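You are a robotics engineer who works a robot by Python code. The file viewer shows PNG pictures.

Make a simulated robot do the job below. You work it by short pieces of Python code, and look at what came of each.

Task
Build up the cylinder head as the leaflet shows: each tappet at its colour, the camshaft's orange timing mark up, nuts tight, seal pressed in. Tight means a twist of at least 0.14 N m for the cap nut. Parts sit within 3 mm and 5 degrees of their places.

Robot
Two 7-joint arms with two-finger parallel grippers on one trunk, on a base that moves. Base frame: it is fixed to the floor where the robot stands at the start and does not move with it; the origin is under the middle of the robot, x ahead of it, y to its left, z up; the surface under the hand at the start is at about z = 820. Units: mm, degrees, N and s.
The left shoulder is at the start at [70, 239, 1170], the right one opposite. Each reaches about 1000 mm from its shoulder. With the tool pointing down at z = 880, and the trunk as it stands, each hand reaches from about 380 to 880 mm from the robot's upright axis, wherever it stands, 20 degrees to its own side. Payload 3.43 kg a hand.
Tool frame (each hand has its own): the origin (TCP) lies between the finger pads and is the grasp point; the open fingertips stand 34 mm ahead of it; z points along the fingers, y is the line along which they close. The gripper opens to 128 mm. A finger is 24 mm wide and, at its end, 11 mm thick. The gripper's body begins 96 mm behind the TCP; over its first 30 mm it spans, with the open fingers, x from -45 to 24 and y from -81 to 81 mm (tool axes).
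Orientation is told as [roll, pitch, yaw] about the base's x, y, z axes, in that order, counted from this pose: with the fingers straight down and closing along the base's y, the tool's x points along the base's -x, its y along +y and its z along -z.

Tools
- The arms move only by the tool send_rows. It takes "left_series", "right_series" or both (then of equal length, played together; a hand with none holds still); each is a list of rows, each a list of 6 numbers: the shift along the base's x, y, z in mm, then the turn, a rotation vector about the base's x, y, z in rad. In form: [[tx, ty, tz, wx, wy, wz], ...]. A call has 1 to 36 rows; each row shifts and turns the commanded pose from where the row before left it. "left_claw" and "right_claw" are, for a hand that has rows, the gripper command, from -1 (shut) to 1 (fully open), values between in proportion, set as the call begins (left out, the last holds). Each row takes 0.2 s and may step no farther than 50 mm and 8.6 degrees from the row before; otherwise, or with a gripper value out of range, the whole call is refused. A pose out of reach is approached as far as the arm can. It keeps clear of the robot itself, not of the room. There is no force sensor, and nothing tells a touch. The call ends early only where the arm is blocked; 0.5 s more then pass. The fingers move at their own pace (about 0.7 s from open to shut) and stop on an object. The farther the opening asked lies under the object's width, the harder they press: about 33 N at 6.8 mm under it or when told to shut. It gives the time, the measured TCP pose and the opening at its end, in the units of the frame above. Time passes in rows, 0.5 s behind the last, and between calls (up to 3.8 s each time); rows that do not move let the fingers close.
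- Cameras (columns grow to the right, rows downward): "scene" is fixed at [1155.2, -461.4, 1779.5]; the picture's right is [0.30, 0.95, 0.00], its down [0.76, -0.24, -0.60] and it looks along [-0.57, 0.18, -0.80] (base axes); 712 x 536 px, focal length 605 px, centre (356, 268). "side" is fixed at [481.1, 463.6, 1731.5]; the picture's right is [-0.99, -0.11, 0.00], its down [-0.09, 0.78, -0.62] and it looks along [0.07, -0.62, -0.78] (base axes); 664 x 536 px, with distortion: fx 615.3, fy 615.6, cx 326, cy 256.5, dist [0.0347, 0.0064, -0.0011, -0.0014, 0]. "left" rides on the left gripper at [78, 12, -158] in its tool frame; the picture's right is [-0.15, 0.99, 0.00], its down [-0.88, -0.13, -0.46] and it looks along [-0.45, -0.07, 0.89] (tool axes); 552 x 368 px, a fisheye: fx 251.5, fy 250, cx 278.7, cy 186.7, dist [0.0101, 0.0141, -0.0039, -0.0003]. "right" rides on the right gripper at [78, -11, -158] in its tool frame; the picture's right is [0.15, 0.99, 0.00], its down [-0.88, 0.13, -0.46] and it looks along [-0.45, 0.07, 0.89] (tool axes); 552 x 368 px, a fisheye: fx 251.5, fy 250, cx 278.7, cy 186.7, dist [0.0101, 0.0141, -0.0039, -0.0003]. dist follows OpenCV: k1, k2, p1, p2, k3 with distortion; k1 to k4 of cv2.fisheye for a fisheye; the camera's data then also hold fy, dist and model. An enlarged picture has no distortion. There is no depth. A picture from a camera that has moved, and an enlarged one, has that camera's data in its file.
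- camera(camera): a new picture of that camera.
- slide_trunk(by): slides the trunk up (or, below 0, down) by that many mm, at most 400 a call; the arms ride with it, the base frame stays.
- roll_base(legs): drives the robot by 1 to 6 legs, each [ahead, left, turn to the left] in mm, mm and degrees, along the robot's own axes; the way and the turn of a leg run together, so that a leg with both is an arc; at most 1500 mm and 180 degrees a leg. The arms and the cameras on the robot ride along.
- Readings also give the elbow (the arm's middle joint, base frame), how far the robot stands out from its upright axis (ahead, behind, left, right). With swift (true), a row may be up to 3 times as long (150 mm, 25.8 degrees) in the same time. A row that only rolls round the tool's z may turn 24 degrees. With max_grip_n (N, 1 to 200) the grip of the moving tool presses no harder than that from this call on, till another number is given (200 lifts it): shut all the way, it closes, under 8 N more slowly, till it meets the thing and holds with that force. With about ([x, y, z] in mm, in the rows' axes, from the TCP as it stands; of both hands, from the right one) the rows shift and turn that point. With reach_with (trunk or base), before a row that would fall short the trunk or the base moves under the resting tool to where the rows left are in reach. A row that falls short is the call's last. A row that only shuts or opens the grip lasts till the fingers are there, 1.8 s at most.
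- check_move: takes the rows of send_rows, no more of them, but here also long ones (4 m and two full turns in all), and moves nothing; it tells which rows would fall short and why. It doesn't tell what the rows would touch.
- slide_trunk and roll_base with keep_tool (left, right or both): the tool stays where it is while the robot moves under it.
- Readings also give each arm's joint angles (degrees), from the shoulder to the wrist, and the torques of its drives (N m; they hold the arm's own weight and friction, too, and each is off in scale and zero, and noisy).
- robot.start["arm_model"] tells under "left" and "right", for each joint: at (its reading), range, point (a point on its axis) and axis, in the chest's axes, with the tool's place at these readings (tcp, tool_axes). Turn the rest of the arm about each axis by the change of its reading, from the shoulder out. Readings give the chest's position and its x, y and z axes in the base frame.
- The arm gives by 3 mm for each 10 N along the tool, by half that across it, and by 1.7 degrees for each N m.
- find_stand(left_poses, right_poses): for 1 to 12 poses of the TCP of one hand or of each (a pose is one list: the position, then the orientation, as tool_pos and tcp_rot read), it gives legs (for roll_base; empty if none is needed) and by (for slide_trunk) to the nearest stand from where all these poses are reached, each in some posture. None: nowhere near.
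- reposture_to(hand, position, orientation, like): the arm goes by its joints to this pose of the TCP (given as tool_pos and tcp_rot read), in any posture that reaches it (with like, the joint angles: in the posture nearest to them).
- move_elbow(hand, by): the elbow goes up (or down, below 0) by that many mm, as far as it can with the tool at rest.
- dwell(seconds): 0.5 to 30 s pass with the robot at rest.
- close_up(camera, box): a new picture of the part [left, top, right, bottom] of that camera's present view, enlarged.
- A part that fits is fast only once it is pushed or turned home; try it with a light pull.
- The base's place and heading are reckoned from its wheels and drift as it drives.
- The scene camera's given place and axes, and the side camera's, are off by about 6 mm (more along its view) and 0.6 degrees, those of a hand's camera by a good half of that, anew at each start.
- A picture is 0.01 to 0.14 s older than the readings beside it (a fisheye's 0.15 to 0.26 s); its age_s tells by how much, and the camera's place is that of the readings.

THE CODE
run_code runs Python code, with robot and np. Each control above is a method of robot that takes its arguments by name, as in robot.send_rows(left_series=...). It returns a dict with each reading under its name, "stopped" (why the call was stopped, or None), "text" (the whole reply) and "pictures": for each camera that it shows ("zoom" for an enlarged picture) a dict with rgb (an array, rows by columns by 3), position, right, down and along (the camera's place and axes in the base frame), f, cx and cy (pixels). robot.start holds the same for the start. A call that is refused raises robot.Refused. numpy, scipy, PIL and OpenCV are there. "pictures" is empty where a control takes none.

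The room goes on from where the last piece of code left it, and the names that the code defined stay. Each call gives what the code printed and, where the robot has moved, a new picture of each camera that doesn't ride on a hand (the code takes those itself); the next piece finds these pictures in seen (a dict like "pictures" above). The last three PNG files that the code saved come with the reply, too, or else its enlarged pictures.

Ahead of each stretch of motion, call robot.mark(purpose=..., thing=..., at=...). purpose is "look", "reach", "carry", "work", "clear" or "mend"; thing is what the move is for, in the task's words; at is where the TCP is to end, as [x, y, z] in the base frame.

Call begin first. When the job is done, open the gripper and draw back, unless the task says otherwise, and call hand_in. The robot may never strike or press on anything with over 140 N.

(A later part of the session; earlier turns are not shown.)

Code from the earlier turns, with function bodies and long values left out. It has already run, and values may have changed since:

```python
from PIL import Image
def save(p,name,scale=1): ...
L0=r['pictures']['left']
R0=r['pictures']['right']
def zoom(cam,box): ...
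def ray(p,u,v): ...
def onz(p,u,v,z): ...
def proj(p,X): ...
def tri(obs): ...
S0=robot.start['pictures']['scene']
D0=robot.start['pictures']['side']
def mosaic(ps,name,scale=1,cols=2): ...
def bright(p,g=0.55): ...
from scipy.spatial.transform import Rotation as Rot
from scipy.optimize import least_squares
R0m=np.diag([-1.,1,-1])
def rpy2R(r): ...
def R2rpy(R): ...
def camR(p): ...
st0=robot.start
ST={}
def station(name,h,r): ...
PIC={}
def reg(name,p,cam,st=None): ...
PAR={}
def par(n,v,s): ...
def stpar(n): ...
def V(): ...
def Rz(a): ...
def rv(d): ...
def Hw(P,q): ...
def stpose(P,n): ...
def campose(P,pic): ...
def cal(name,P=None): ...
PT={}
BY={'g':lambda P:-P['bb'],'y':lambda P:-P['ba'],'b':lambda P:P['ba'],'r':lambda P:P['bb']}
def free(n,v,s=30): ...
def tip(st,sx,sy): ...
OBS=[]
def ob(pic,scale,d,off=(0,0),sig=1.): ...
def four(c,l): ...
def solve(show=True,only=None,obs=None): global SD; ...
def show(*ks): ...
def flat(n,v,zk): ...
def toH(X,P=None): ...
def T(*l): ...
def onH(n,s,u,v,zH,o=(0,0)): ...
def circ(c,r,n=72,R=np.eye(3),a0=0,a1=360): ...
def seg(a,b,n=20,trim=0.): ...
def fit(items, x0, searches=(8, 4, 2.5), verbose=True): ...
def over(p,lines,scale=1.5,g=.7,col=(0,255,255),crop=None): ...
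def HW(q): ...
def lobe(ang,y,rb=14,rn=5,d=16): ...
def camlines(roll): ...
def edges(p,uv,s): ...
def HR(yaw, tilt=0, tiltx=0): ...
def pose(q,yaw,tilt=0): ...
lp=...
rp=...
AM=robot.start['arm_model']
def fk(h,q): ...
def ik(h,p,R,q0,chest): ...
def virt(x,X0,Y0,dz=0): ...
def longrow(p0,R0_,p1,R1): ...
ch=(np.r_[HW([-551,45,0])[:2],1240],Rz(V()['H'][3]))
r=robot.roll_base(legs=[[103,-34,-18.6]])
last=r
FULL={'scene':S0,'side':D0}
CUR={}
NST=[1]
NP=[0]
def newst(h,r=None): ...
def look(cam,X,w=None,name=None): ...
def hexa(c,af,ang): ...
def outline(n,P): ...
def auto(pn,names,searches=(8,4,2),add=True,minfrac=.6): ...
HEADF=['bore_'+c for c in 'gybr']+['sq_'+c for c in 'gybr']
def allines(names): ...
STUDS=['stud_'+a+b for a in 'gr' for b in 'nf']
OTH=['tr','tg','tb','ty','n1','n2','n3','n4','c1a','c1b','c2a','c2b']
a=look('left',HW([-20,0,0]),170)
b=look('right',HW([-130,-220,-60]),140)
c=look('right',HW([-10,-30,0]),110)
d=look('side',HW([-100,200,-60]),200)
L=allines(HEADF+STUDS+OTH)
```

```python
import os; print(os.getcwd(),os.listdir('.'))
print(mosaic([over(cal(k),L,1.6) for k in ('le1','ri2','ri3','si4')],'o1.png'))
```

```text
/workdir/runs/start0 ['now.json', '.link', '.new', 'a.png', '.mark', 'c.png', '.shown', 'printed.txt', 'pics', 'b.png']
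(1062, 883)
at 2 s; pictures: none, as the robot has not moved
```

View /workdir/runs/start0/o1.png

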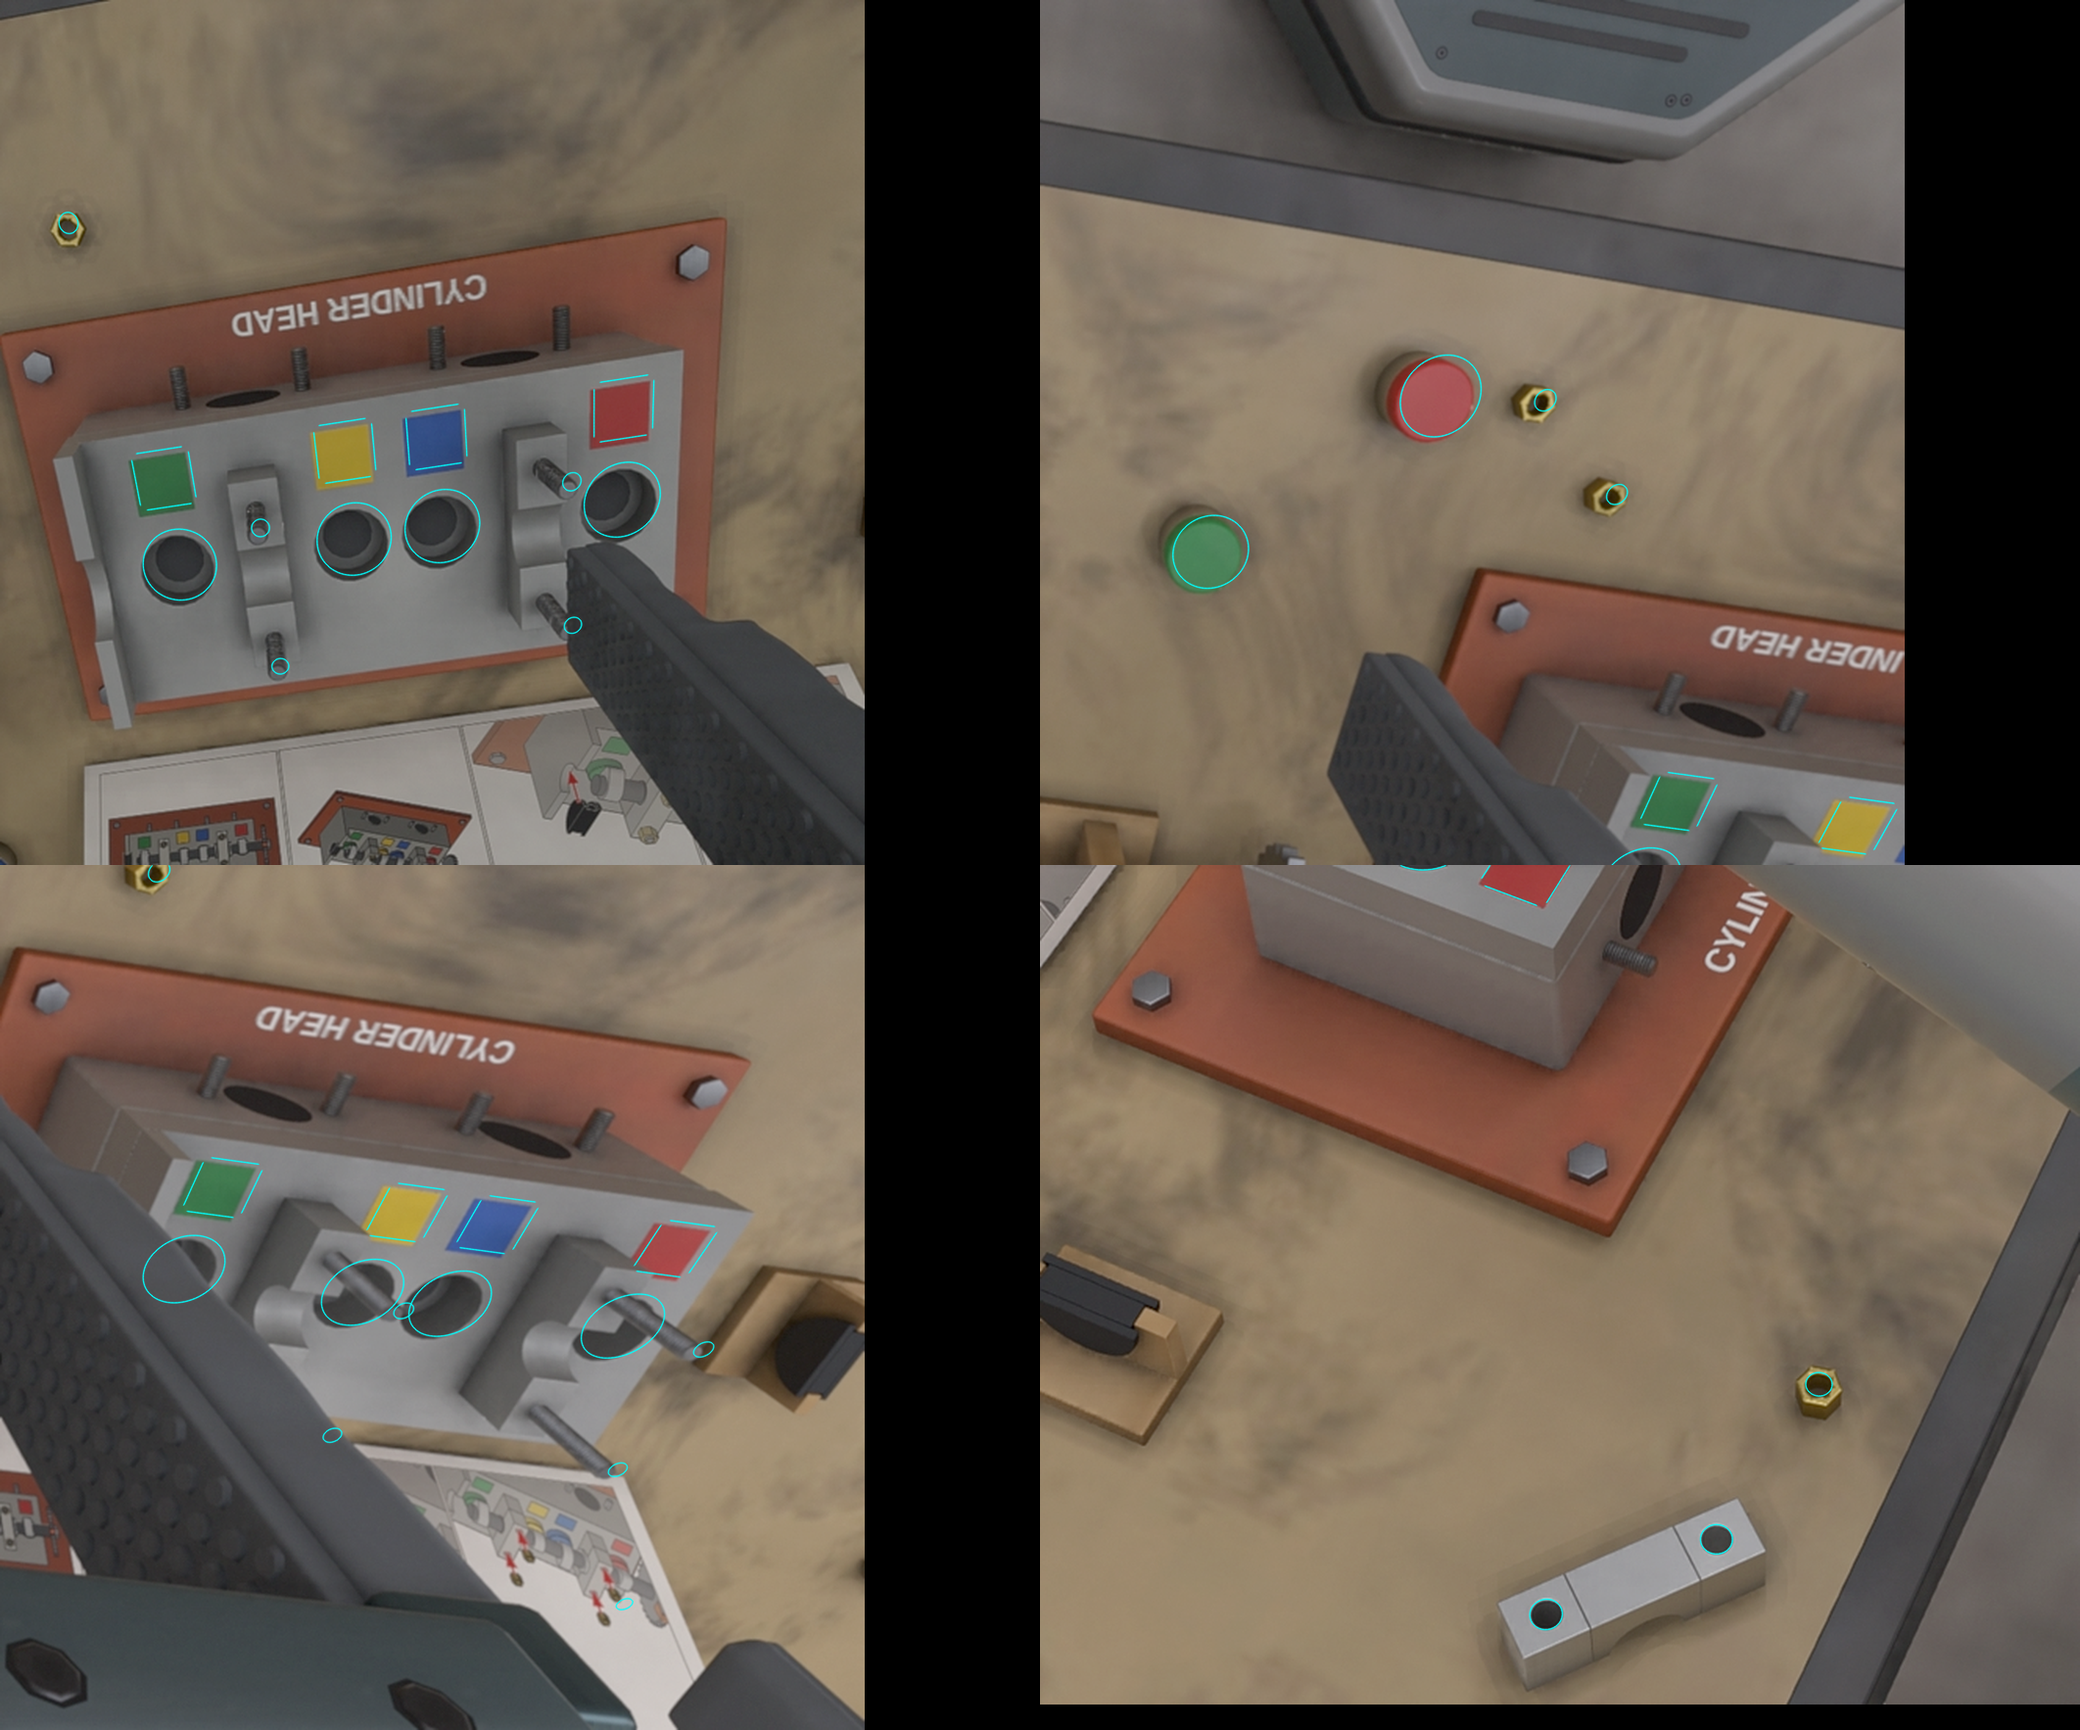

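```python
def mk(sy):
    M=np.array([[-.147*sy,.9891,0],[-.880,-.1308*sy,-.4565],[-.4516,-.0668*sy,.8897]]).T; U,_,Vt=np.linalg.svd(M); return U@Vt,np.array([77.4,11*sy,-158.2])
M0={'left':mk(1),'right':mk(-1)}
def frompic(n,p):
    s=ST[n]; s.setdefault('pr',s['p']); s.setdefault('Rr',s['R']); Rm,pm=M0[s['h']]
    s['R']=camR(p)@Rm.T; s['p']=np.array(p['position'])-s['R']@pm
frompic('L0',L0);frompic('R0',R0);frompic('L1',FULL['left']);frompic('R2',FULL['right'])
def newst(h,r=None):
    r=r or last; n=h[0].upper()+str(NST[0]); NST[0]+=1; station(n,h,r); stpar(n); CUR[h]=n
    FULL[h]=robot.camera(camera=h)['pictures'][h]; reg(n+'_full',FULL[h],h,n); frompic(n,FULL[h]); return n
par('drift',[0,0,0],[5,5,.5])
def stpose(P,n):
    s=ST[n]; d=P.get('s_'+n,np.zeros(6)); p,R=s['p']+d[:3], rv(d[3:])@s['R']
    if n in('L0','R0'):
        D=P['drift']; p=Rz(D[2])@p+[D[0],D[1],0]; R=Rz(D[2])@R
    return p,R
def campose(P,pic):
    p=pic['p']; o=np.array(p['position'],float)
    if 'R' not in pic: pic['R']=camR(p)
    R=pic['R']
    if pic['st']:
        s=ST[pic['st']]; p1,R1=stpose(P,pic['st']); dR=R1@s['R'].T
        o=p1+dR@(o-s['p']); R=dR@R
    d=P['c_'+pic['cam']]
    return o+R@d[:3], R@rv(d[3:])
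def mosaic(ps,name,scale=1,cols=2):
    ims=[Image.fromarray(np.asarray(p['rgb'] if isinstance(p,dict) else p).astype(np.uint8)) for p in ps]
    ims=[im.resize((int(im.width*scale),int(im.height*scale)),Image.LANCZOS) for im in ims]
    rows=[ims[i:i+cols] for i in range(0,len(ims),cols)]
    M=Image.new('RGB',(max(sum(i.width for i in r) for r in rows),sum(max(i.height for i in r) for r in rows))); y=0; offs=[]
    for r in rows:
        x=0
        for im in r: M.paste(im,(x,y)); offs.append((x,y)); x+=im.width
        y+=max(i.height for i in r)
    if max(M.size)>2000: print('too large, shrunk',M.size); M.thumbnail((2000,2000))
    M.save(name); return offs
auto('le1',HEADF,(8,4,2)); auto('ri2',['tr','tg','sq_g'],(8,4,2)); auto('ri3',['sq_'+c for c in 'gybr']+['bore_b'],(8,4,2)); auto('si4',['c1a','c1b','n3'])
auto('head',HEADF,(3,2)); auto('Lhead',['sq_g','sq_b','sq_r','bore_r','bore_g'],(3,2)); auto('Rhead',['sq_g','sq_y','bore_g','bore_b'],(3,2))
k=2124/2100
ob('le1',1.6/k,{'bolt_gn':(38,371),'bolt_rn':(701,265),'deck_n':(689,353),'stud_gn':(260,540),'stud_gf':(280,677),'n2':(68,231)})
ob('ri2',1.6/k,{'bolt_gn':(1527,622),'n1':(1554,407),'n2':(1627,502)},off=(1050,0))
ob('ri3',1.6/k,{'bolt_gn':(53,1006),'bolt_rn':(716,1104),'deck_n':(759,1222)},off=(0,873))
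ob('si4',1.6/k,{'bolt_rf':(1162,997),'bolt_rn':(1603,1172),'deck_n':(1568,957)},off=(1050,873))
ob('L_cam',1.6,{'tb':(743,617)});ob('R_cam',1.6,{'tb':(1314,768)},off=(883,0))
import time;t=time.time()
solve(); show(*[k for k in PAR if k[:2] in('s_','c_') or k in('H','zt','zn','zc','drift','fz','fy')]); print(time.time()-t)
```

```text
le1 bore_g(-1.2,3.8|0.94) bore_y(-1.8,3.9|0.88) bore_b(-1.9,3.9|0.94) bore_r(-2.5,4.3|0.83) sq_g(-1.3,4.1|1.00) sq_y(-1.8,4.2|1.00) sq_b(-1.9,4.3|1.00) sq_r(-2.5,4.4|1.00)
ri2 tr(-4.2,4.0|0.58)! tg(-4.2,3.9|0.58)! sq_g(-5.6,2.1|1.00)
ri3 sq_g(-5.7,2.1|1.00) sq_y(-5.8,2.2|0.94) sq_b(-5.9,2.2|1.00) sq_r(-6.2,2.2|0.83) bore_b(-5.7,1.9|0.65)
si4 c1a(0.4,0.7|1.00) c1b(0.6,0.9|0.67) n3(0.1,1.2|0.72)
head bore_g(0.0,0.2|1.00) bore_y(0.0,0.3|1.00) bore_b(0.2,0.3|1.00) bore_r(0.2,0.4|1.00) sq_g(0.1,-0.1|0.92) sq_y(-0.0,-0.0|0.92) sq_b(0.1,0.1|1.00) sq_r(0.1,0.2|1.00)
Lhead sq_g(-0.3,0.2|1.00) sq_b(-0.1,0.3|1.00) sq_r(-0.1,0.4|1.00) bore_r(-0.2,0.5|1.00) bore_g(-0.2,0.4|0.90)
Rhead sq_g(-0.0,0.3|1.00) sq_y(-0.1,0.2|1.00) bore_g(-0.1,0.3|0.89) bore_b(-0.0,0.2|0.85)
head 48 rms 0.31 []
Lhead 36 rms 0.34 []
Rhead 25 rms 0.35 []
Dhead 8 rms 0.45 []
Lf1 2 rms 0.23 []
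Lf2 4 rms 0.15 []
Rf1 2 rms 0.11 []
Rf2 2 rms 0.35 []
sR 2 rms 0.15 []
sL 3 rms 0.30 []
s_rg 10 rms 0.37 []
s_blue 1 rms 0.58 []
s_yel 2 rms 0.36 []
d_rg 3 rms 0.39 []
d_blue 1 rms 0.55 []
d_yel 2 rms 0.47 []
caps 5 rms 0.23 []
d_caps 3 rms 0.50 []
s_leaf 4 rms 0.26 []
dleaf 4 rms 0.54 []
s_seal 7 rms 0.46 []
d_seal 7 rms 0.44 []
le1 14 rms 0.29 []
ri2 4 rms 0.41 []
ri3 8 rms 0.62 [('deck_n', [1.7, 1.5])]
si4 6 rms 0.35 []
L_cam 1 rms 1.65 [('tb', [-0.9, 2.2])]
R_cam 1 rms 0.36 []
c_scene [-2.11  5.85  4.41 -0.44 -0.13 -0.17] [1.69 1.49 1.74 0.08 0.09 0.09]
c_side [-5.98 -2.15 -1.64  0.47  0.3   0.3 ] [2.09 1.68 2.04 0.07 0.09 0.09]
c_left [ 0.75 -0.47 -4.11 -0.17  0.06  0.14] [0.46 0.58 0.84 0.13 0.1  0.09]
c_right [ 0.23 -2.22  1.59 -0.12  0.21 -0.1 ] [0.41 0.6  0.85 0.13 0.09 0.09]
s_L0 [-0.02  0.03 -0.17  0.02 -0.05  0.01] [0.45 0.45 0.41 0.08 0.09 0.08]
s_R0 [ 0.04 -0.05 -0.04 -0.01  0.02 -0.01] [0.45 0.45 0.42 0.08 0.09 0.08]
H [ 625.57 -273.31  904.31  -18.7 ] [0.75 0.69 0.98 0.1 ]
fz [33.97] [0.67]
fy [0.83] [0.19]
zt [846.03] [1.1]
zn [829.18] [1.11]
zc [843.14] [1.12]
s_L1 [-0.21 -0.    0.18  0.01  0.03 -0.  ] [0.48 0.46 0.44 0.09 0.09 0.09]
s_R2 [ 0.11  0.07  0.05  0.   -0.05  0.04] [0.47 0.46 0.47 0.08 0.09 0.08]
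drift [ 1.27 -2.71 -0.  ] [0.97 1.24 0.11]
11.68439507484436
at 2 s; pictures: none, as the robot has not moved
```

```python
from scipy.spatial.transform import Slerp
def now(h): return stpose(V(),CUR[h])
def mkrows(p0,R0_,wps,v=46,w=8.0,blend=45,ease=2.0,nmin=1):
    Ps=[np.array(p0,float)]+[np.array(x[0],float) for x in wps]; Rs=[R0_]
    for x in wps: Rs.append(x[1] if len(x)>1 and x[1] is not None else Rs[-1])
    n=len(Ps); Ls=[max(np.linalg.norm(Ps[i+1]-Ps[i]),1e-6) for i in range(n-1)]
    sl=Slerp(np.arange(n),Rot.from_matrix(np.array(Rs))); lin=lambda t:np.stack([np.interp(t,np.arange(n),np.array(Ps)[:,k]) for k in range(3)],-1)
    t=np.linspace(0,n-1,200*(n-1)+1); D=lin(t)
    for i in range(1,n-1):
        b=wps[i-1][2] if len(wps[i-1])>2 else blend
        if b<=0: continue
        a0=min(b/Ls[i-1],.5 if i>1 else .9); a1=min(b/Ls[i],.5 if i<n-2 else .9); m=(t>=i-a0)&(t<=i+a1)
        u=np.where(t[m]<i,.5*(t[m]-i+a0)/a0,.5+.5*(t[m]-i)/a1)[:,None]
        D[m]=(1-u)**2*lin(i-a0)+2*u*(1-u)*Ps[i]+u**2*lin(i+a1)
    RR=sl(t); dp=np.linalg.norm(np.diff(D,axis=0),axis=1); da=np.degrees((RR[1:]*RR[:-1].inv()).magnitude())
    s=np.r_[0,np.cumsum(np.maximum(dp/v,da/w)+1e-9)]; S=s[-1]
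    N=max(nmin,1)
    while True:
        k=np.arange(N)+.5; prof=np.minimum(1,np.minimum(k,N-k)/ease) if ease else np.ones(N)
        if prof.sum()>=S: break
        N+=1
    sk=np.r_[0,np.cumsum(prof)]/prof.sum()*S; tk=np.clip(np.interp(sk,s,t),0,n-1)
    pk=np.stack([np.interp(sk,s,D[:,k]) for k in range(3)],-1); Rk=sl(tk)
    return np.c_[np.diff(pk,axis=0),(Rk[1:]*Rk[:-1].inv()).as_rotvec()].round(5).tolist()
TGT={}
def claw(wd): return float(np.clip(wd/64-1,-1,1))
def send(rows,width=None,quiet=False,**kw):
    global last
    N=max(len(x) for x in rows.values()); a={}
    for h,x in rows.items():
        a[h+'_series']=list(x)+[[0.]*6]*(N-len(x))
        if width and h in width: a[h+'_claw']=claw(width[h])
    last=robot.send_rows(**a,**kw)
    if last['stopped']: print('STOPPED',last['stopped'])
    for h in ('left','right'):
        newst(h)
        if h in rows and not quiet: rep(h)
    return last
def rep(h):
    p,R=now(h); s=ST[CUR[h]]; t=''
    if h in TGT: t=' err %s rot %s'%((Rz(V()['H'][3]).T@(p-TGT[h][0])).round(2),(Rz(V()['H'][3]).T@Rot.from_matrix(R@TGT[h][1].T).as_rotvec(degrees=True)).round(2))
    print('t',last['t'],CUR[h],'H',toH(p).round(2),t,'w',s['w'],'read-pic',(s['pr']-s['p']).round(1),'\n   q',last[h+'_joint angles'],'tq',last[h+'_joint torques'],'chest z',last['chest position'][2])
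def plan(h,wps,**k):
    p,R=now(h); Rl=R
    for x in wps:
        if len(x)>1 and x[1] is not None: Rl=x[1]
    TGT[h]=(np.array(wps[-1][0],float),Rl); return mkrows(p,R,wps,**k)
def go(h,wps,width=None,check=True,gk={},**k):
    rows=plan(h,wps,**k)
    if check:
        c=robot.check_move(**{h+'_series':rows})
        if 'every row is in reach' not in c['text']: print('NOT MOVED',c['text']); return None
    return send({h:rows},None if width is None else {h:width},**gk)
def mark(pu,th,at): robot.mark(purpose=pu,thing=th,at=[round(float(a),1) for a in at])
up=np.array([0,0,1.]); P=V()
ty=PT['ty'](P); tg=PT['tg'](P)
mark('reach','yellow tappet',ty+up*25.5)
go('left',[(ty+up*130+HW([-25,-40,0])-HW([0,0,0]),HR(85)),(ty+up*58,HR(90))],width=56,blend=70)
ch=(np.array(last['chest position']),np.array(last['chest axes']).T)
q,e=ik('right',tg+up*100,HR(-90),np.array([80,45,-88,110,-100,90,-20.]),ch); print(q,e)
mark('reach','green tappet',tg+up*25.5)
try:
    last=robot.reposture_to(hand='right',position=(tg+up*100).round(1).tolist(),orientation=R2rpy(HR(-90)).round(2).tolist(),like=q.tolist())
    print(last['stopped']); TGT['right']=(tg+up*100,HR(-90)); newst('right'); newst('left'); rep('right'); rep('left')
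except robot.Refused as ex: print('refused',ex)
```

```text
t 6.6 L3 H [165.29 430.44   3.  ]  err [-2.22 -0.27  3.27] rot [ 0.04 -0.23 -0.13] w 55.7 read-pic [-0.4  0.9  0.4] 
   q [91.5, 41.0, -97.4, 65.1, -86.5, 84.3, -66.2] tq [27.45, 1.0, 9.29, -0.94, 0.08, 0.32, 0.06] chest z 1170.7
[ 86.  64. -83. 125. -90.  94. -29.] 0.0
None
t 12.2 R5 H [ -95.74 -287.36   41.49]  err [-1.94  1.13 -0.23] rot [0.12 0.18 0.15] w 127.8 read-pic [-0.4 -1.2  0.4] 
   q [85.2, 63.8, -80.6, 125.7, -88.8, 95.3, -28.3] tq [18.03, 2.57, 9.16, 0.28, 0.14, 0.13, 0.0] chest z 1165.1
t 12.2 L6 H [165.69 430.42   2.87]  err [-1.83 -0.3   3.14] rot [ 0.02 -0.22 -0.15] w 55.7 read-pic [-0.4  0.9  0.4] 
   q [91.9, 41.1, -97.3, 65.3, -86.4, 84.8, -66.2] tq [27.2, 0.39, 9.32, -0.73, 0.07, 0.37, -0.07] chest z 1165.1
at 12 s; pictures: scene, side
```

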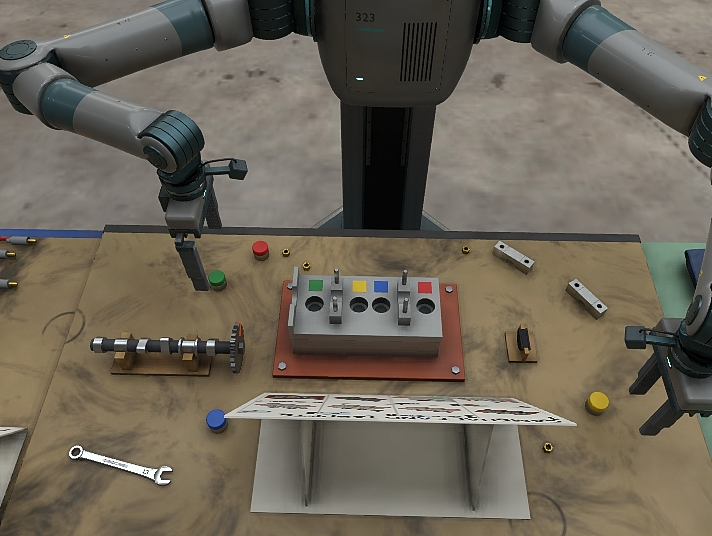

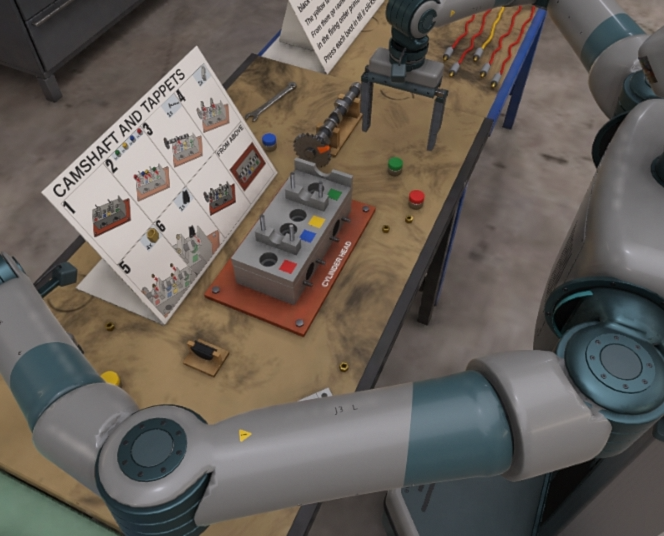

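```python
def fixed(): 
    for c in('scene','side'): FULL[c]=robot.camera(camera=c)['pictures'][c]
fixed()
PIC['tmp']=dict(p=FULL['scene'],cam='scene',st=None)
X=onz(cal('tmp'),598,400,V()['zt']); print(toH(X))
a=look('scene',X,160); b=look('left',X,130); c=look('right',tg,130); d=look('right',HW([-100,-160,-40]),150)
L=allines(HEADF+STUDS+OTH); print(a,b,c,d)
print(mosaic([over(cal(k),L,1.3) for k in (a,b,c,d)],'a.png'))
```

```text
[138.85737106 376.11992261 -58.27400114]
sc5 le6 ri7 ri8
[(0, 0), (925, 0), (0, 717), (717, 717)]
at 12 s; pictures: a.png
```

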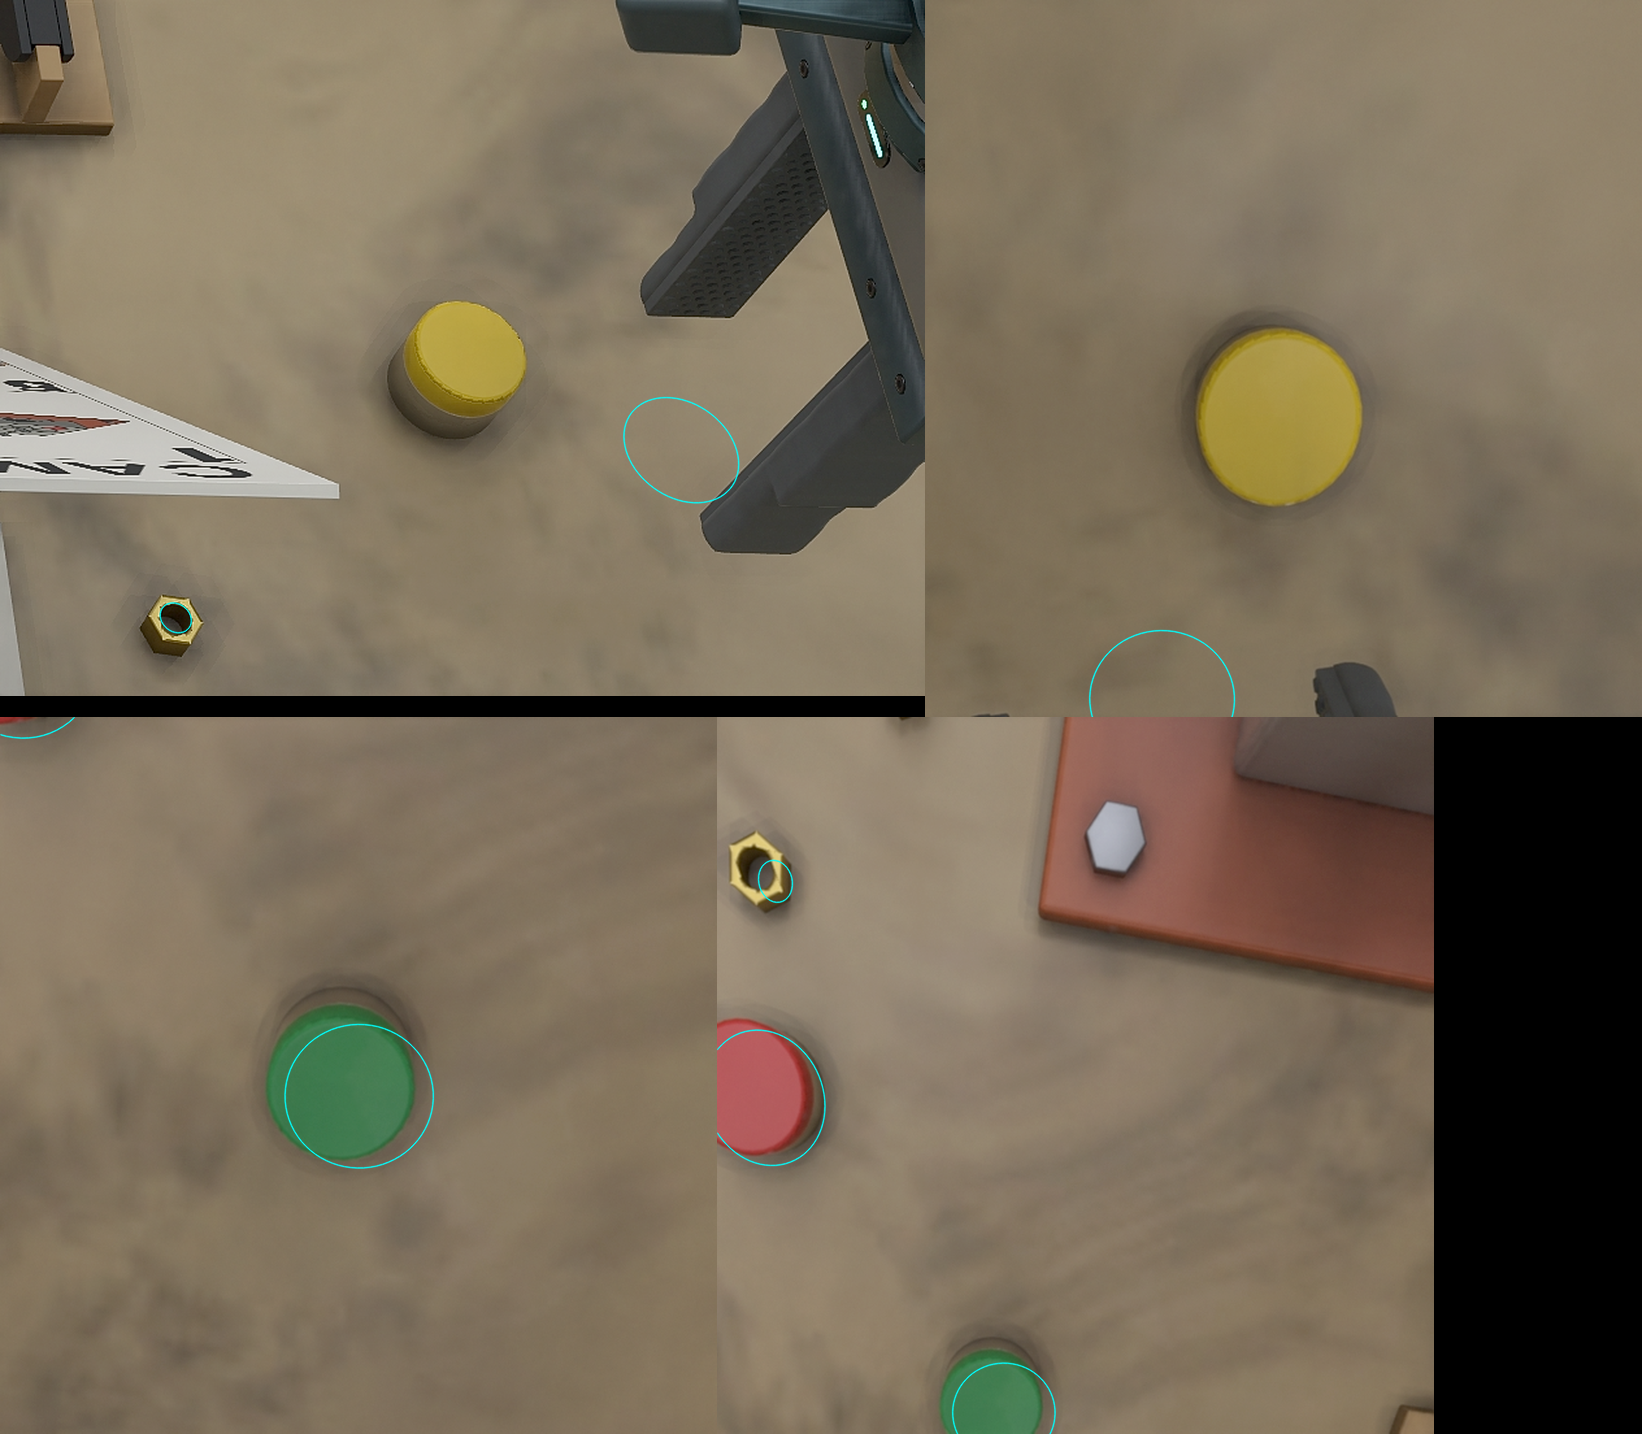

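```python
def kinmap(h,r):
    q=np.array(r[h+'_joint angles']); m=AM[h]; cR=np.array(r['chest axes']).T; R=np.eye(3); t=np.zeros(3); fr=[]
    for a,p,q0,qi in zip(m['axis'],m['point'],m['at'],q):
        a=np.array(a)/np.linalg.norm(a); p=np.array(p); fr.append((R@p+t,R.copy(),R@a)); Ri=rv(a*(qi-q0)); t=t+R@(p-Ri@p); R=R@Ri
    tcp=R@np.array(m['tcp'])+t; cols=[]; k=np.pi/180
    for p,Rj,a in fr: cols.append(np.r_[cR@np.cross(a,tcp-p)*k,cR@a])
    for p,Rj,a in fr:
        for e in Rj.T: cols.append(np.r_[cR@e,0,0,0])
        for e in Rj.T: cols.append(np.r_[cR@np.cross(e,tcp-p)*k,cR@e])
    return np.array(cols).T
for h in('left','right'): par('k_'+h,np.zeros(49),[.2]*7+[.4,.4,.4,.05,.05,.05]*7)
RD={}
def station(name,h,r):
    ST[name]=dict(h=h,p=np.array(r[h+'_tool_pos'],float),R=rpy2R(r[h+'_tcp_rot']),w=r[h+'_width'],K=kinmap(h,r),q=np.array(r[h+'_joint angles']),tq=np.array(r[h+'_joint torques'])); return name
for n,s in ST.items():
    if n in('L0','R0'): rr=st0
    elif n in('L1','R2'): rr=dict(st0); rr['chest axes']=last['chest axes']
    else: rr=last
    s['K']=kinmap(s['h'],rr)
ST['R4']['K']=ST['R2']['K']
def stpar(n): 
    if 's_'+n not in PAR: par('s_'+n,np.zeros(6),[.5,.5,.5,.08,.08,.08])
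def stpose(P,n):
    s=ST[n]; d=P['s_'+n]+s['K']@P['k_'+s['h']]; p,R=s['p']+d[:3], rv(d[3:])@s['R']
    if n in('L0','R0'):
        D=P['drift']; p=Rz(D[2])@p+[D[0],D[1],0]; R=Rz(D[2])@R
    return p,R
class Track(dict):
    def __getitem__(s,k): s.used.add(k); return dict.__getitem__(s,k)
def solve(showall=False,only=None,obs=None,iters=5,names=()):
    global SD
    obs=OBS if obs is None else obs
    gk={}; gi=[]; pn={}; pi=[]; xn=[]; wt=[]
    for o in obs:
        pic=PIC[o[0]]; g=(pic['cam'],pic['st']); gk.setdefault(g,pic); gi.append(list(gk).index(g)); pn.setdefault(o[1],len(pn)); pi.append(pn[o[1]])
        p=pic['p']
        if 'dist' in p:
            q=dict(p); q.update(right=[1,0,0],down=[0,1,0],along=[0,0,1]); d=ray(q,o[2],o[3])[1]; xn.append(d[:2]/d[2])
        else: xn.append([(o[2]-p['cx'])/p['f'],(o[3]-p['cy'])/p['f']])
        wt.append(p['f']/o[4]/np.sqrt(1+np.sum(np.square(xn[-1]))))
    gi=np.array(gi);pi=np.array(pi);xn=np.array(xn);wt=np.array(wt)[:,None]; G=list(gk.values()); F=[PT[n] for n in pn]
    dep={}
    for kind,l in((0,[lambda P,g=g:campose(P,g) for g in G]),(1,F)):
        for i,f in enumerate(l):
            T_=Track(V()); T_.used=set(); f(T_)
            for k in T_.used: dep.setdefault(k,([],[]))[kind].append(i)
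    keys=[k for k in PAR if k in dep and (only is None or k in only)]
    def rs(O,R,X):
        c=np.einsum('nji,nj->ni',R[gi],X[pi]-O[gi]); return (c[:,:2]/c[:,2:]-xn)*wt
    for it in range(iters):
        P=V(); cp=[campose(P,g) for g in G]; O=np.array([c[0] for c in cp]); R=np.array([c[1] for c in cp]); X=np.array([f(P) for f in F]); r0=rs(O,R,X); J=[]
        for k in keys:
            v=PAR[k][0]
            for j in range(len(v)):
                v2=v.copy(); v2[j]+=1e-3; P2=dict(P); P2[k]=v2 if len(v)>1 else v2[0]; O2,R2,X2=O.copy(),R.copy(),X.copy()
                for i in dep[k][0]: O2[i],R2[i]=campose(P2,G[i])
                for i in dep[k][1]: X2[i]=F[i](P2)
                J.append(((rs(O2,R2,X2)-r0)/1e-3).ravel())
        J=np.array(J).T; x,m,s=[np.concatenate([PAR[k][i] for k in keys]) for i in range(3)]; dx=np.zeros(len(x))
        for inner in range(4):
            e=r0+(J@dx).reshape(-1,2); W=np.repeat(1/np.sqrt(1+(e**2).sum(1)/2.5),2) if (it or inner) else np.ones(len(J))
            A=J.T@(J*W[:,None])+np.diag(1/s**2); dx=-np.linalg.solve(A,J.T@(W*r0.ravel())+(x-m)/s**2)
        i=0; sd=np.sqrt(np.diag(np.linalg.inv(A)))
        for k in keys: n=len(PAR[k][0]); PAR[k][0]=PAR[k][0]+dx[i:i+n]; SD[k]=sd[i:i+n]; i+=n
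        if abs(dx).max()<.01: break
    e=r0+(J@dx).reshape(-1,2); print('rms %.2f of %d'%(np.sqrt((e**2).mean()),len(e)),'outliers',[(o[0],o[1],x.round(1).tolist()) for o,x in zip(obs,e) if np.hypot(*x)>2.5])
    for n in names:
        m=np.array([o[0]==n for o in obs])
        if m.any(): print('  ',n,m.sum(),'rms %.2f'%np.sqrt((e[m]**2).mean()))
flat('ty2',X,'zt')
ob('ri7',1.3,{'tg':(341,1086)},off=(0,717),sig=2); ob('ri8',1.3,{'bolt_gn':(1116,836),'n1':(756,869)},off=(717,717),sig=1.5)
ob('le6',1.3,{'ty2':(1279,418)},off=(925,0),sig=1.5); ob('sc5',1.3,{'ty2':(471,352),'n4':(175,617)})
ob('sc5',1.3,{})
for st in('L6','R5'):
    for sx in (1,-1):
        for sy in (1,-1): PT['tip_%s_%d_%d'%(st,sx,sy)]=tip(st,sx,sy)
t=time.time(); solve(); print(time.time()-t)
a=look('left',PT['n4'](V()),100); b=look('left',now('left')[0]+now('left')[1]@[0,0,30],110); c=look('right',now('right')[0]+now('right')[1]@[0,0,30],220); d=look('side',now('right')[0]+now('right')[1]@[0,0,0],130)
e=look('right',HW([-20,-60,0]),110); f=look('scene',now('right')[0],119)
def fingers(st,P=None):
    P=P or V(); o,R=stpose(P,st); L=[]
    for sy in(1,-1):
        y=sy*(ST[st]['w']/2+P['fy']); L.append((o+np.array([[P['fx'],y,10],[P['fx'],y,P['fz']],[-P['fx'],y,P['fz']],[-P['fx'],y,10]])@R.T,(255,255,0)))
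    return L
L=allines(HEADF+STUDS+OTH+['ty2'])+fingers('L6')+fingers('R5'); print(a,b,c,d,e,f)
print(mosaic([over(cal(k),L,1.4) for k in (a,b,c,d)],'a.png'))
print(mosaic([over(cal(k),L,1.4) for k in (e,f)],'b.png'))
```

```text
rms 0.36 of 221 outliers []
0.5391724109649658
le9 le10 ri11 si12 ri13 sc14
[(0, 0), (772, 0), (0, 772), (772, 772)]
[(0, 0), (772, 0)]
at 12 s; pictures: a.png, b.png
```

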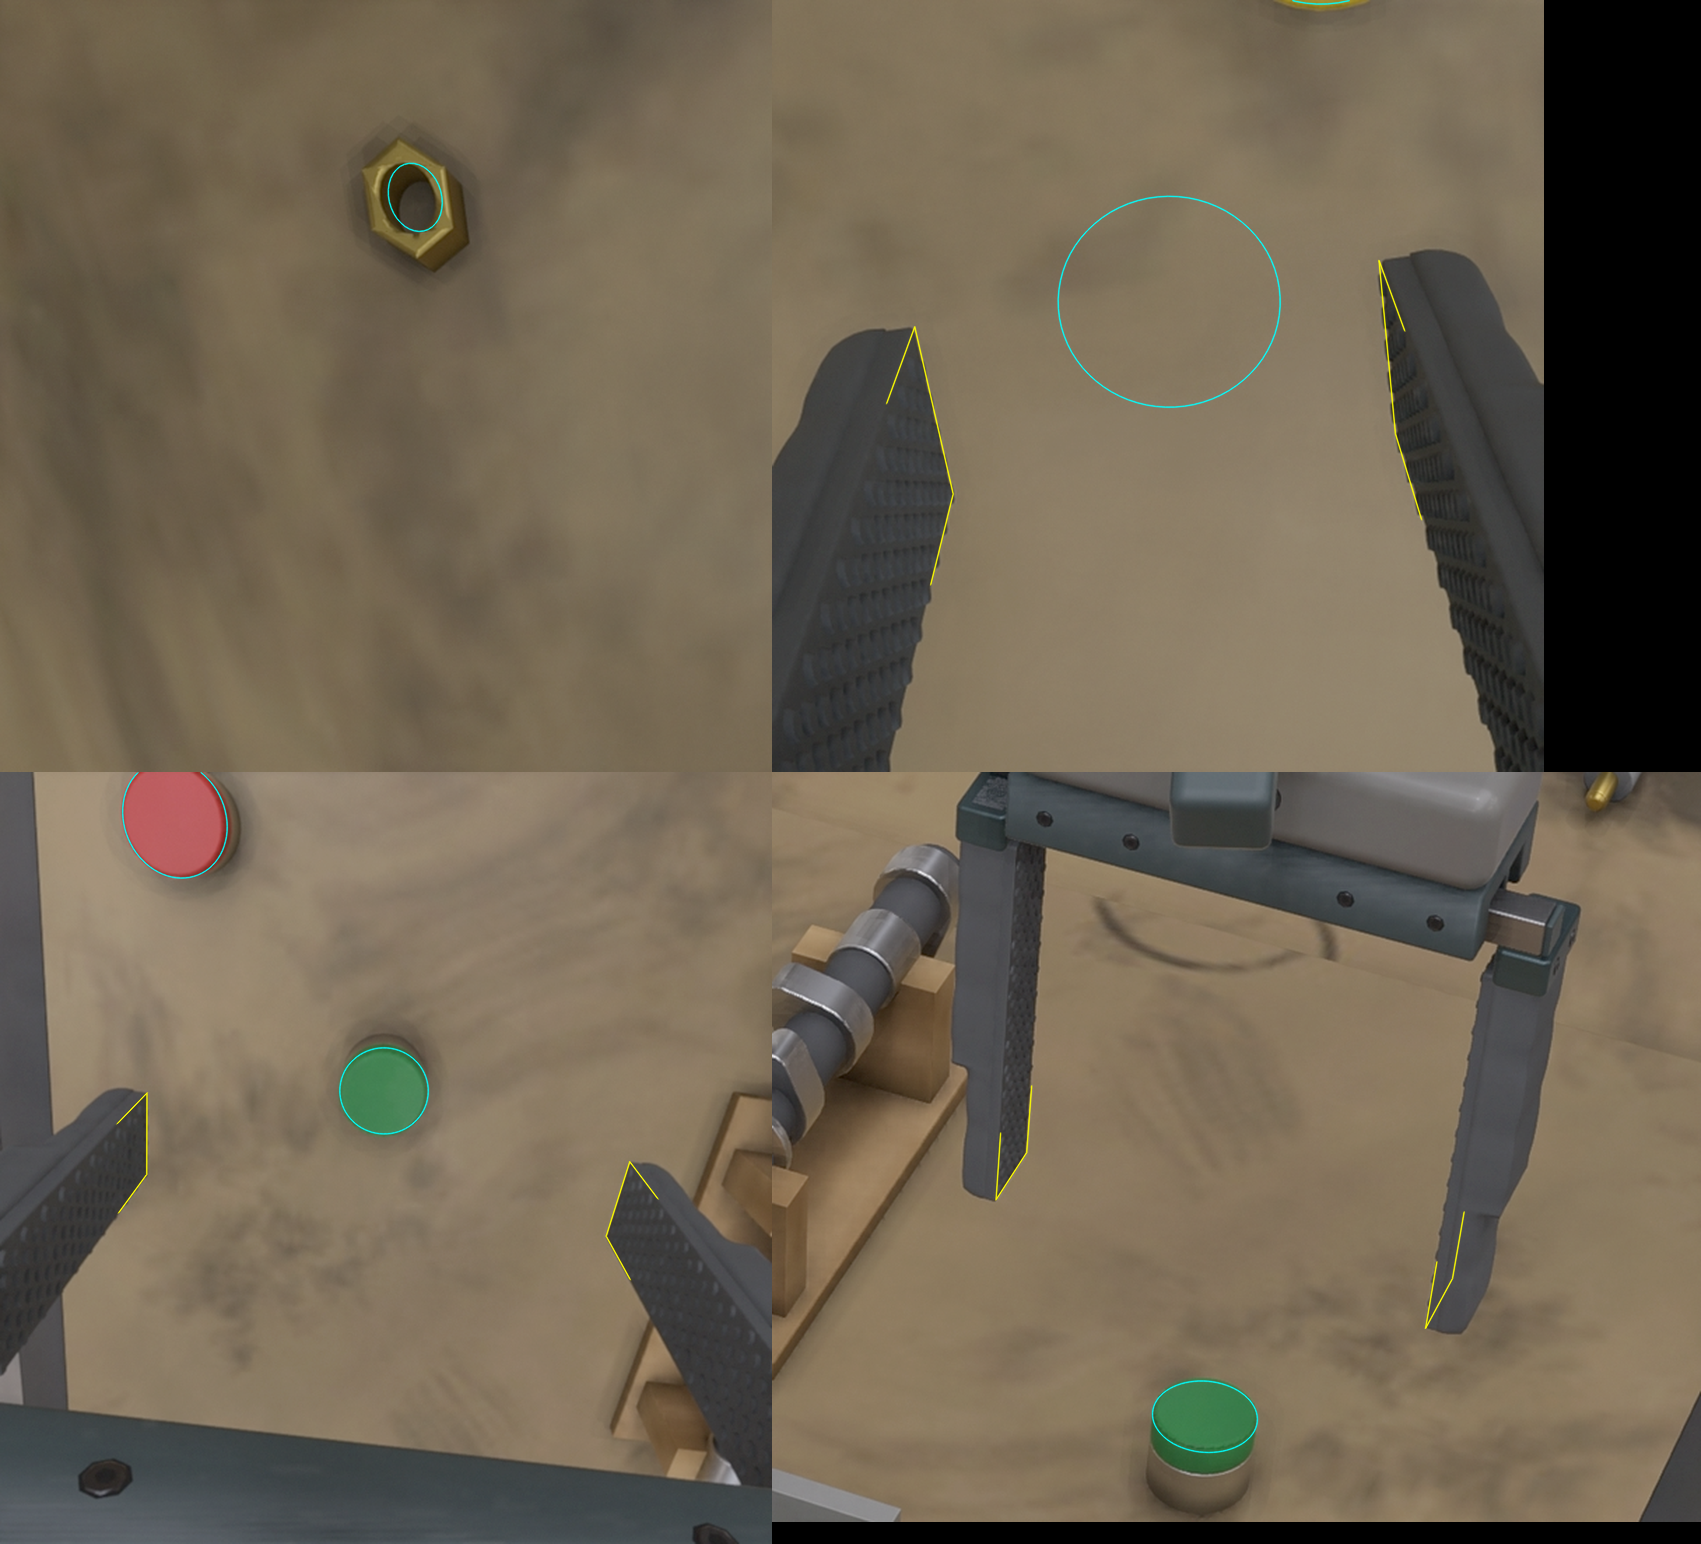

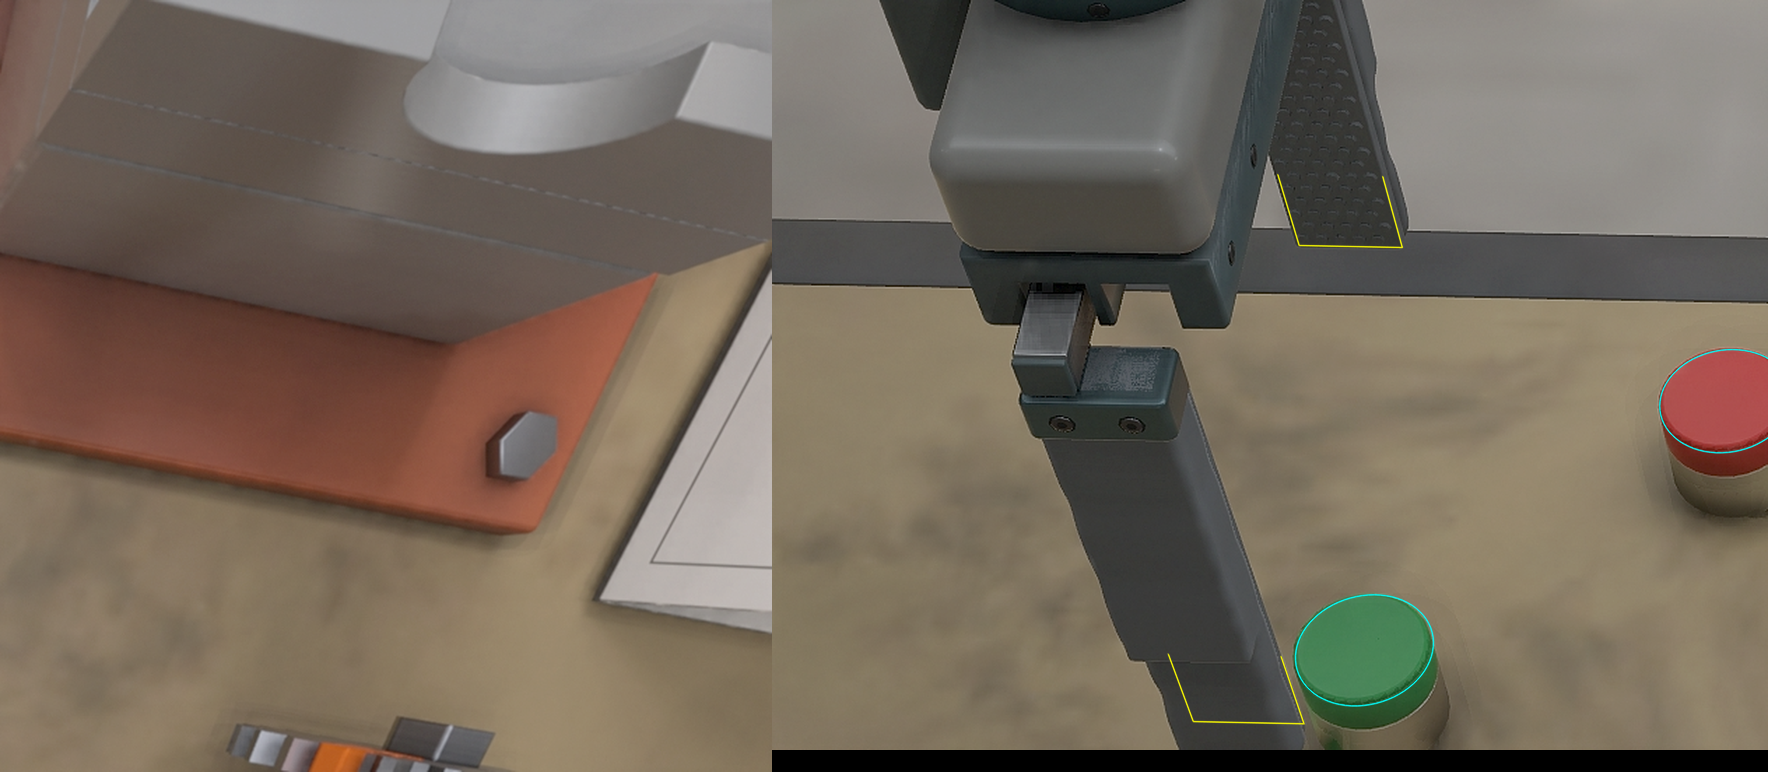

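```python
ob('le9',1.4,{'n4':(409,199)},sig=1.5)
ob('le10',1.4,{'tip_L6_1_-1':(915,326),'tip_L6_-1_-1':(953,494),'tip_L6_1_1':(1379,260)},off=(772,0),sig=1.5)
ob('si12',1.4,{'tip_R5_1_1':(997,1200),'tip_R5_1_-1':(1425,1329)},off=(772,772),sig=1.)
ob('sc14',1.4,{'tip_R5_1_-1':(1402,247),'tip_R5_-1_-1':(1299,246)},off=(772,0),sig=1.)
ob('sc5',1.3,{'tip_L6_1_-1':(648,314),'tip_L6_-1_-1':(733,318)},sig=1.)
ob('ri13',1.4,{'bolt_gf':(528,444),'notch_fo':(678,119),'notch_fi':(708,43)},sig=1.5)
ob('ri11',1.4,{'tr':(173,820)},off=(0,772),sig=1.5)
solve(names=('le9','le10','si12','sc14','sc5','ri13','ri11')); show('H','zt','zn','fz','fy','fx','c_left','c_right'); print(PAR['k_left'][0][:7].round(2),PAR['k_right'][0][:7].round(2))
P=V(); tg=PT['tg'](P); ty=PT['ty2'](P); print(toH(tg),toH(ty)); rep('left'); rep('right')
GZ=25.5
mark('reach','green and yellow tappets',tg+up*GZ)
rows={'right':plan('right',[(tg+up*62,HR(-90)),(tg+up*GZ,HR(-90))],v=22,blend=20),'left':plan('left',[(ty+up*58,HR(90)),(ty+up*GZ,HR(90))],v=22,blend=14)}
send(rows,{'right':50,'left':50})
def tipview(h,w=100,dz=34): 
    p,R=now(h); return look(h,p+R@[0,0,dz],w)
a=tipview('right'); b=tipview('left'); L=allines(['tg','ty2'])+fingers(CUR['left'])+fingers(CUR['right']); print(a,b)
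mosaic([over(cal(k),L,1.3) for k in (a,b)],'a.png')
```

```text
rms 7.93 of 235 outliers [('le6', 'ty2', [-5.3, 1.9]), ('sc5', 'ty2', [-2.0, -8.7]), ('le9', 'n4', [-5.2, 5.1]), ('sc5', 'tip_L6_1_-1', [36.9, 116.5]), ('sc5', 'tip_L6_-1_-1', [37.8, 113.9])]
   le9 1 rms 5.18
   le10 3 rms 0.22
   si12 2 rms 0.51
   sc14 2 rms 0.22
   sc5 4 rms 60.65
   ri13 3 rms 0.52
   ri11 1 rms 0.48
H [ 626.48 -272.55  904.58  -18.92] [1.02 1.06 1.41 0.12]
zt [846.07] [1.48]
zn [829.22] [1.48]
fz [34.05] [0.67]
fy [0.71] [0.15]
fx [11.56] [0.1]
c_left [ 1.03  0.28 -3.7   0.04 -0.03  0.07] [0.69 0.79 0.83 0.2  0.17 0.12]
c_right [-0.2  -1.33  1.67  0.14  0.34  0.03] [0.6  0.62 0.82 0.14 0.14 0.11]
[ 0.27  0.04  0.02 -0.02  0.09  0.04 -0.08] [ 0.1   0.09  0.13 -0.1  -0.03  0.08  0.05]
[ -94.18009986 -289.48325389  -58.51412252] [136.74613772 379.72961333 -58.51412252]
t 12.2 L6 H [162.88 431.19   7.75]  err [-2.4   0.86  8.3 ] rot [ 0.06 -0.53 -0.05] w 55.7 read-pic [-0.4  0.9  0.4] 
   q [91.9, 41.1, -97.3, 65.3, -86.4, 84.8, -66.2] tq [27.2, 0.39, 9.32, -0.73, 0.07, 0.37, -0.07] chest z 1165.1
t 12.2 R5 H [ -92.91 -290.38   41.7 ]  err [ 0.43 -0.52  0.24] rot [ 0.02 -0.12 -0.16] w 127.8 read-pic [-0.4 -1.2  0.4] 
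   q [85.2, 63.8, -80.6, 125.7, -88.8, 95.3, -28.3] tq [18.03, 2.57, 9.16, 0.28, 0.14, 0.13, 0.0] chest z 1165.1
t 13.9 L7 H [137.8  381.24 -34.92]  err [ 1.06  1.52 -1.9 ] rot [0.15 0.06 0.02] w 49.7 read-pic [-0.6  0.4 -0.8] 
   q [88.8, 41.0, -97.9, 74.7, -88.6, 81.6, -56.6] tq [25.99, 0.74, 9.46, -1.72, 0.14, 0.08, 0.02] chest z 1165.1
t 13.9 R8 H [ -94.01 -289.45  -33.06]  err [ 0.17  0.03 -0.05] rot [-0.1   0.    0.09] w 50.3 read-pic [ 1.1 -2.  -0. ] 
   q [77.1, 63.5, -83.7, 125.1, -97.7, 89.0, -28.8] tq [17.47, 4.13, 8.97, 1.09, 0.01, -0.07, -0.05] chest z 1165.1
ri15 le16
at 14 s; pictures: scene, side, a.png
```

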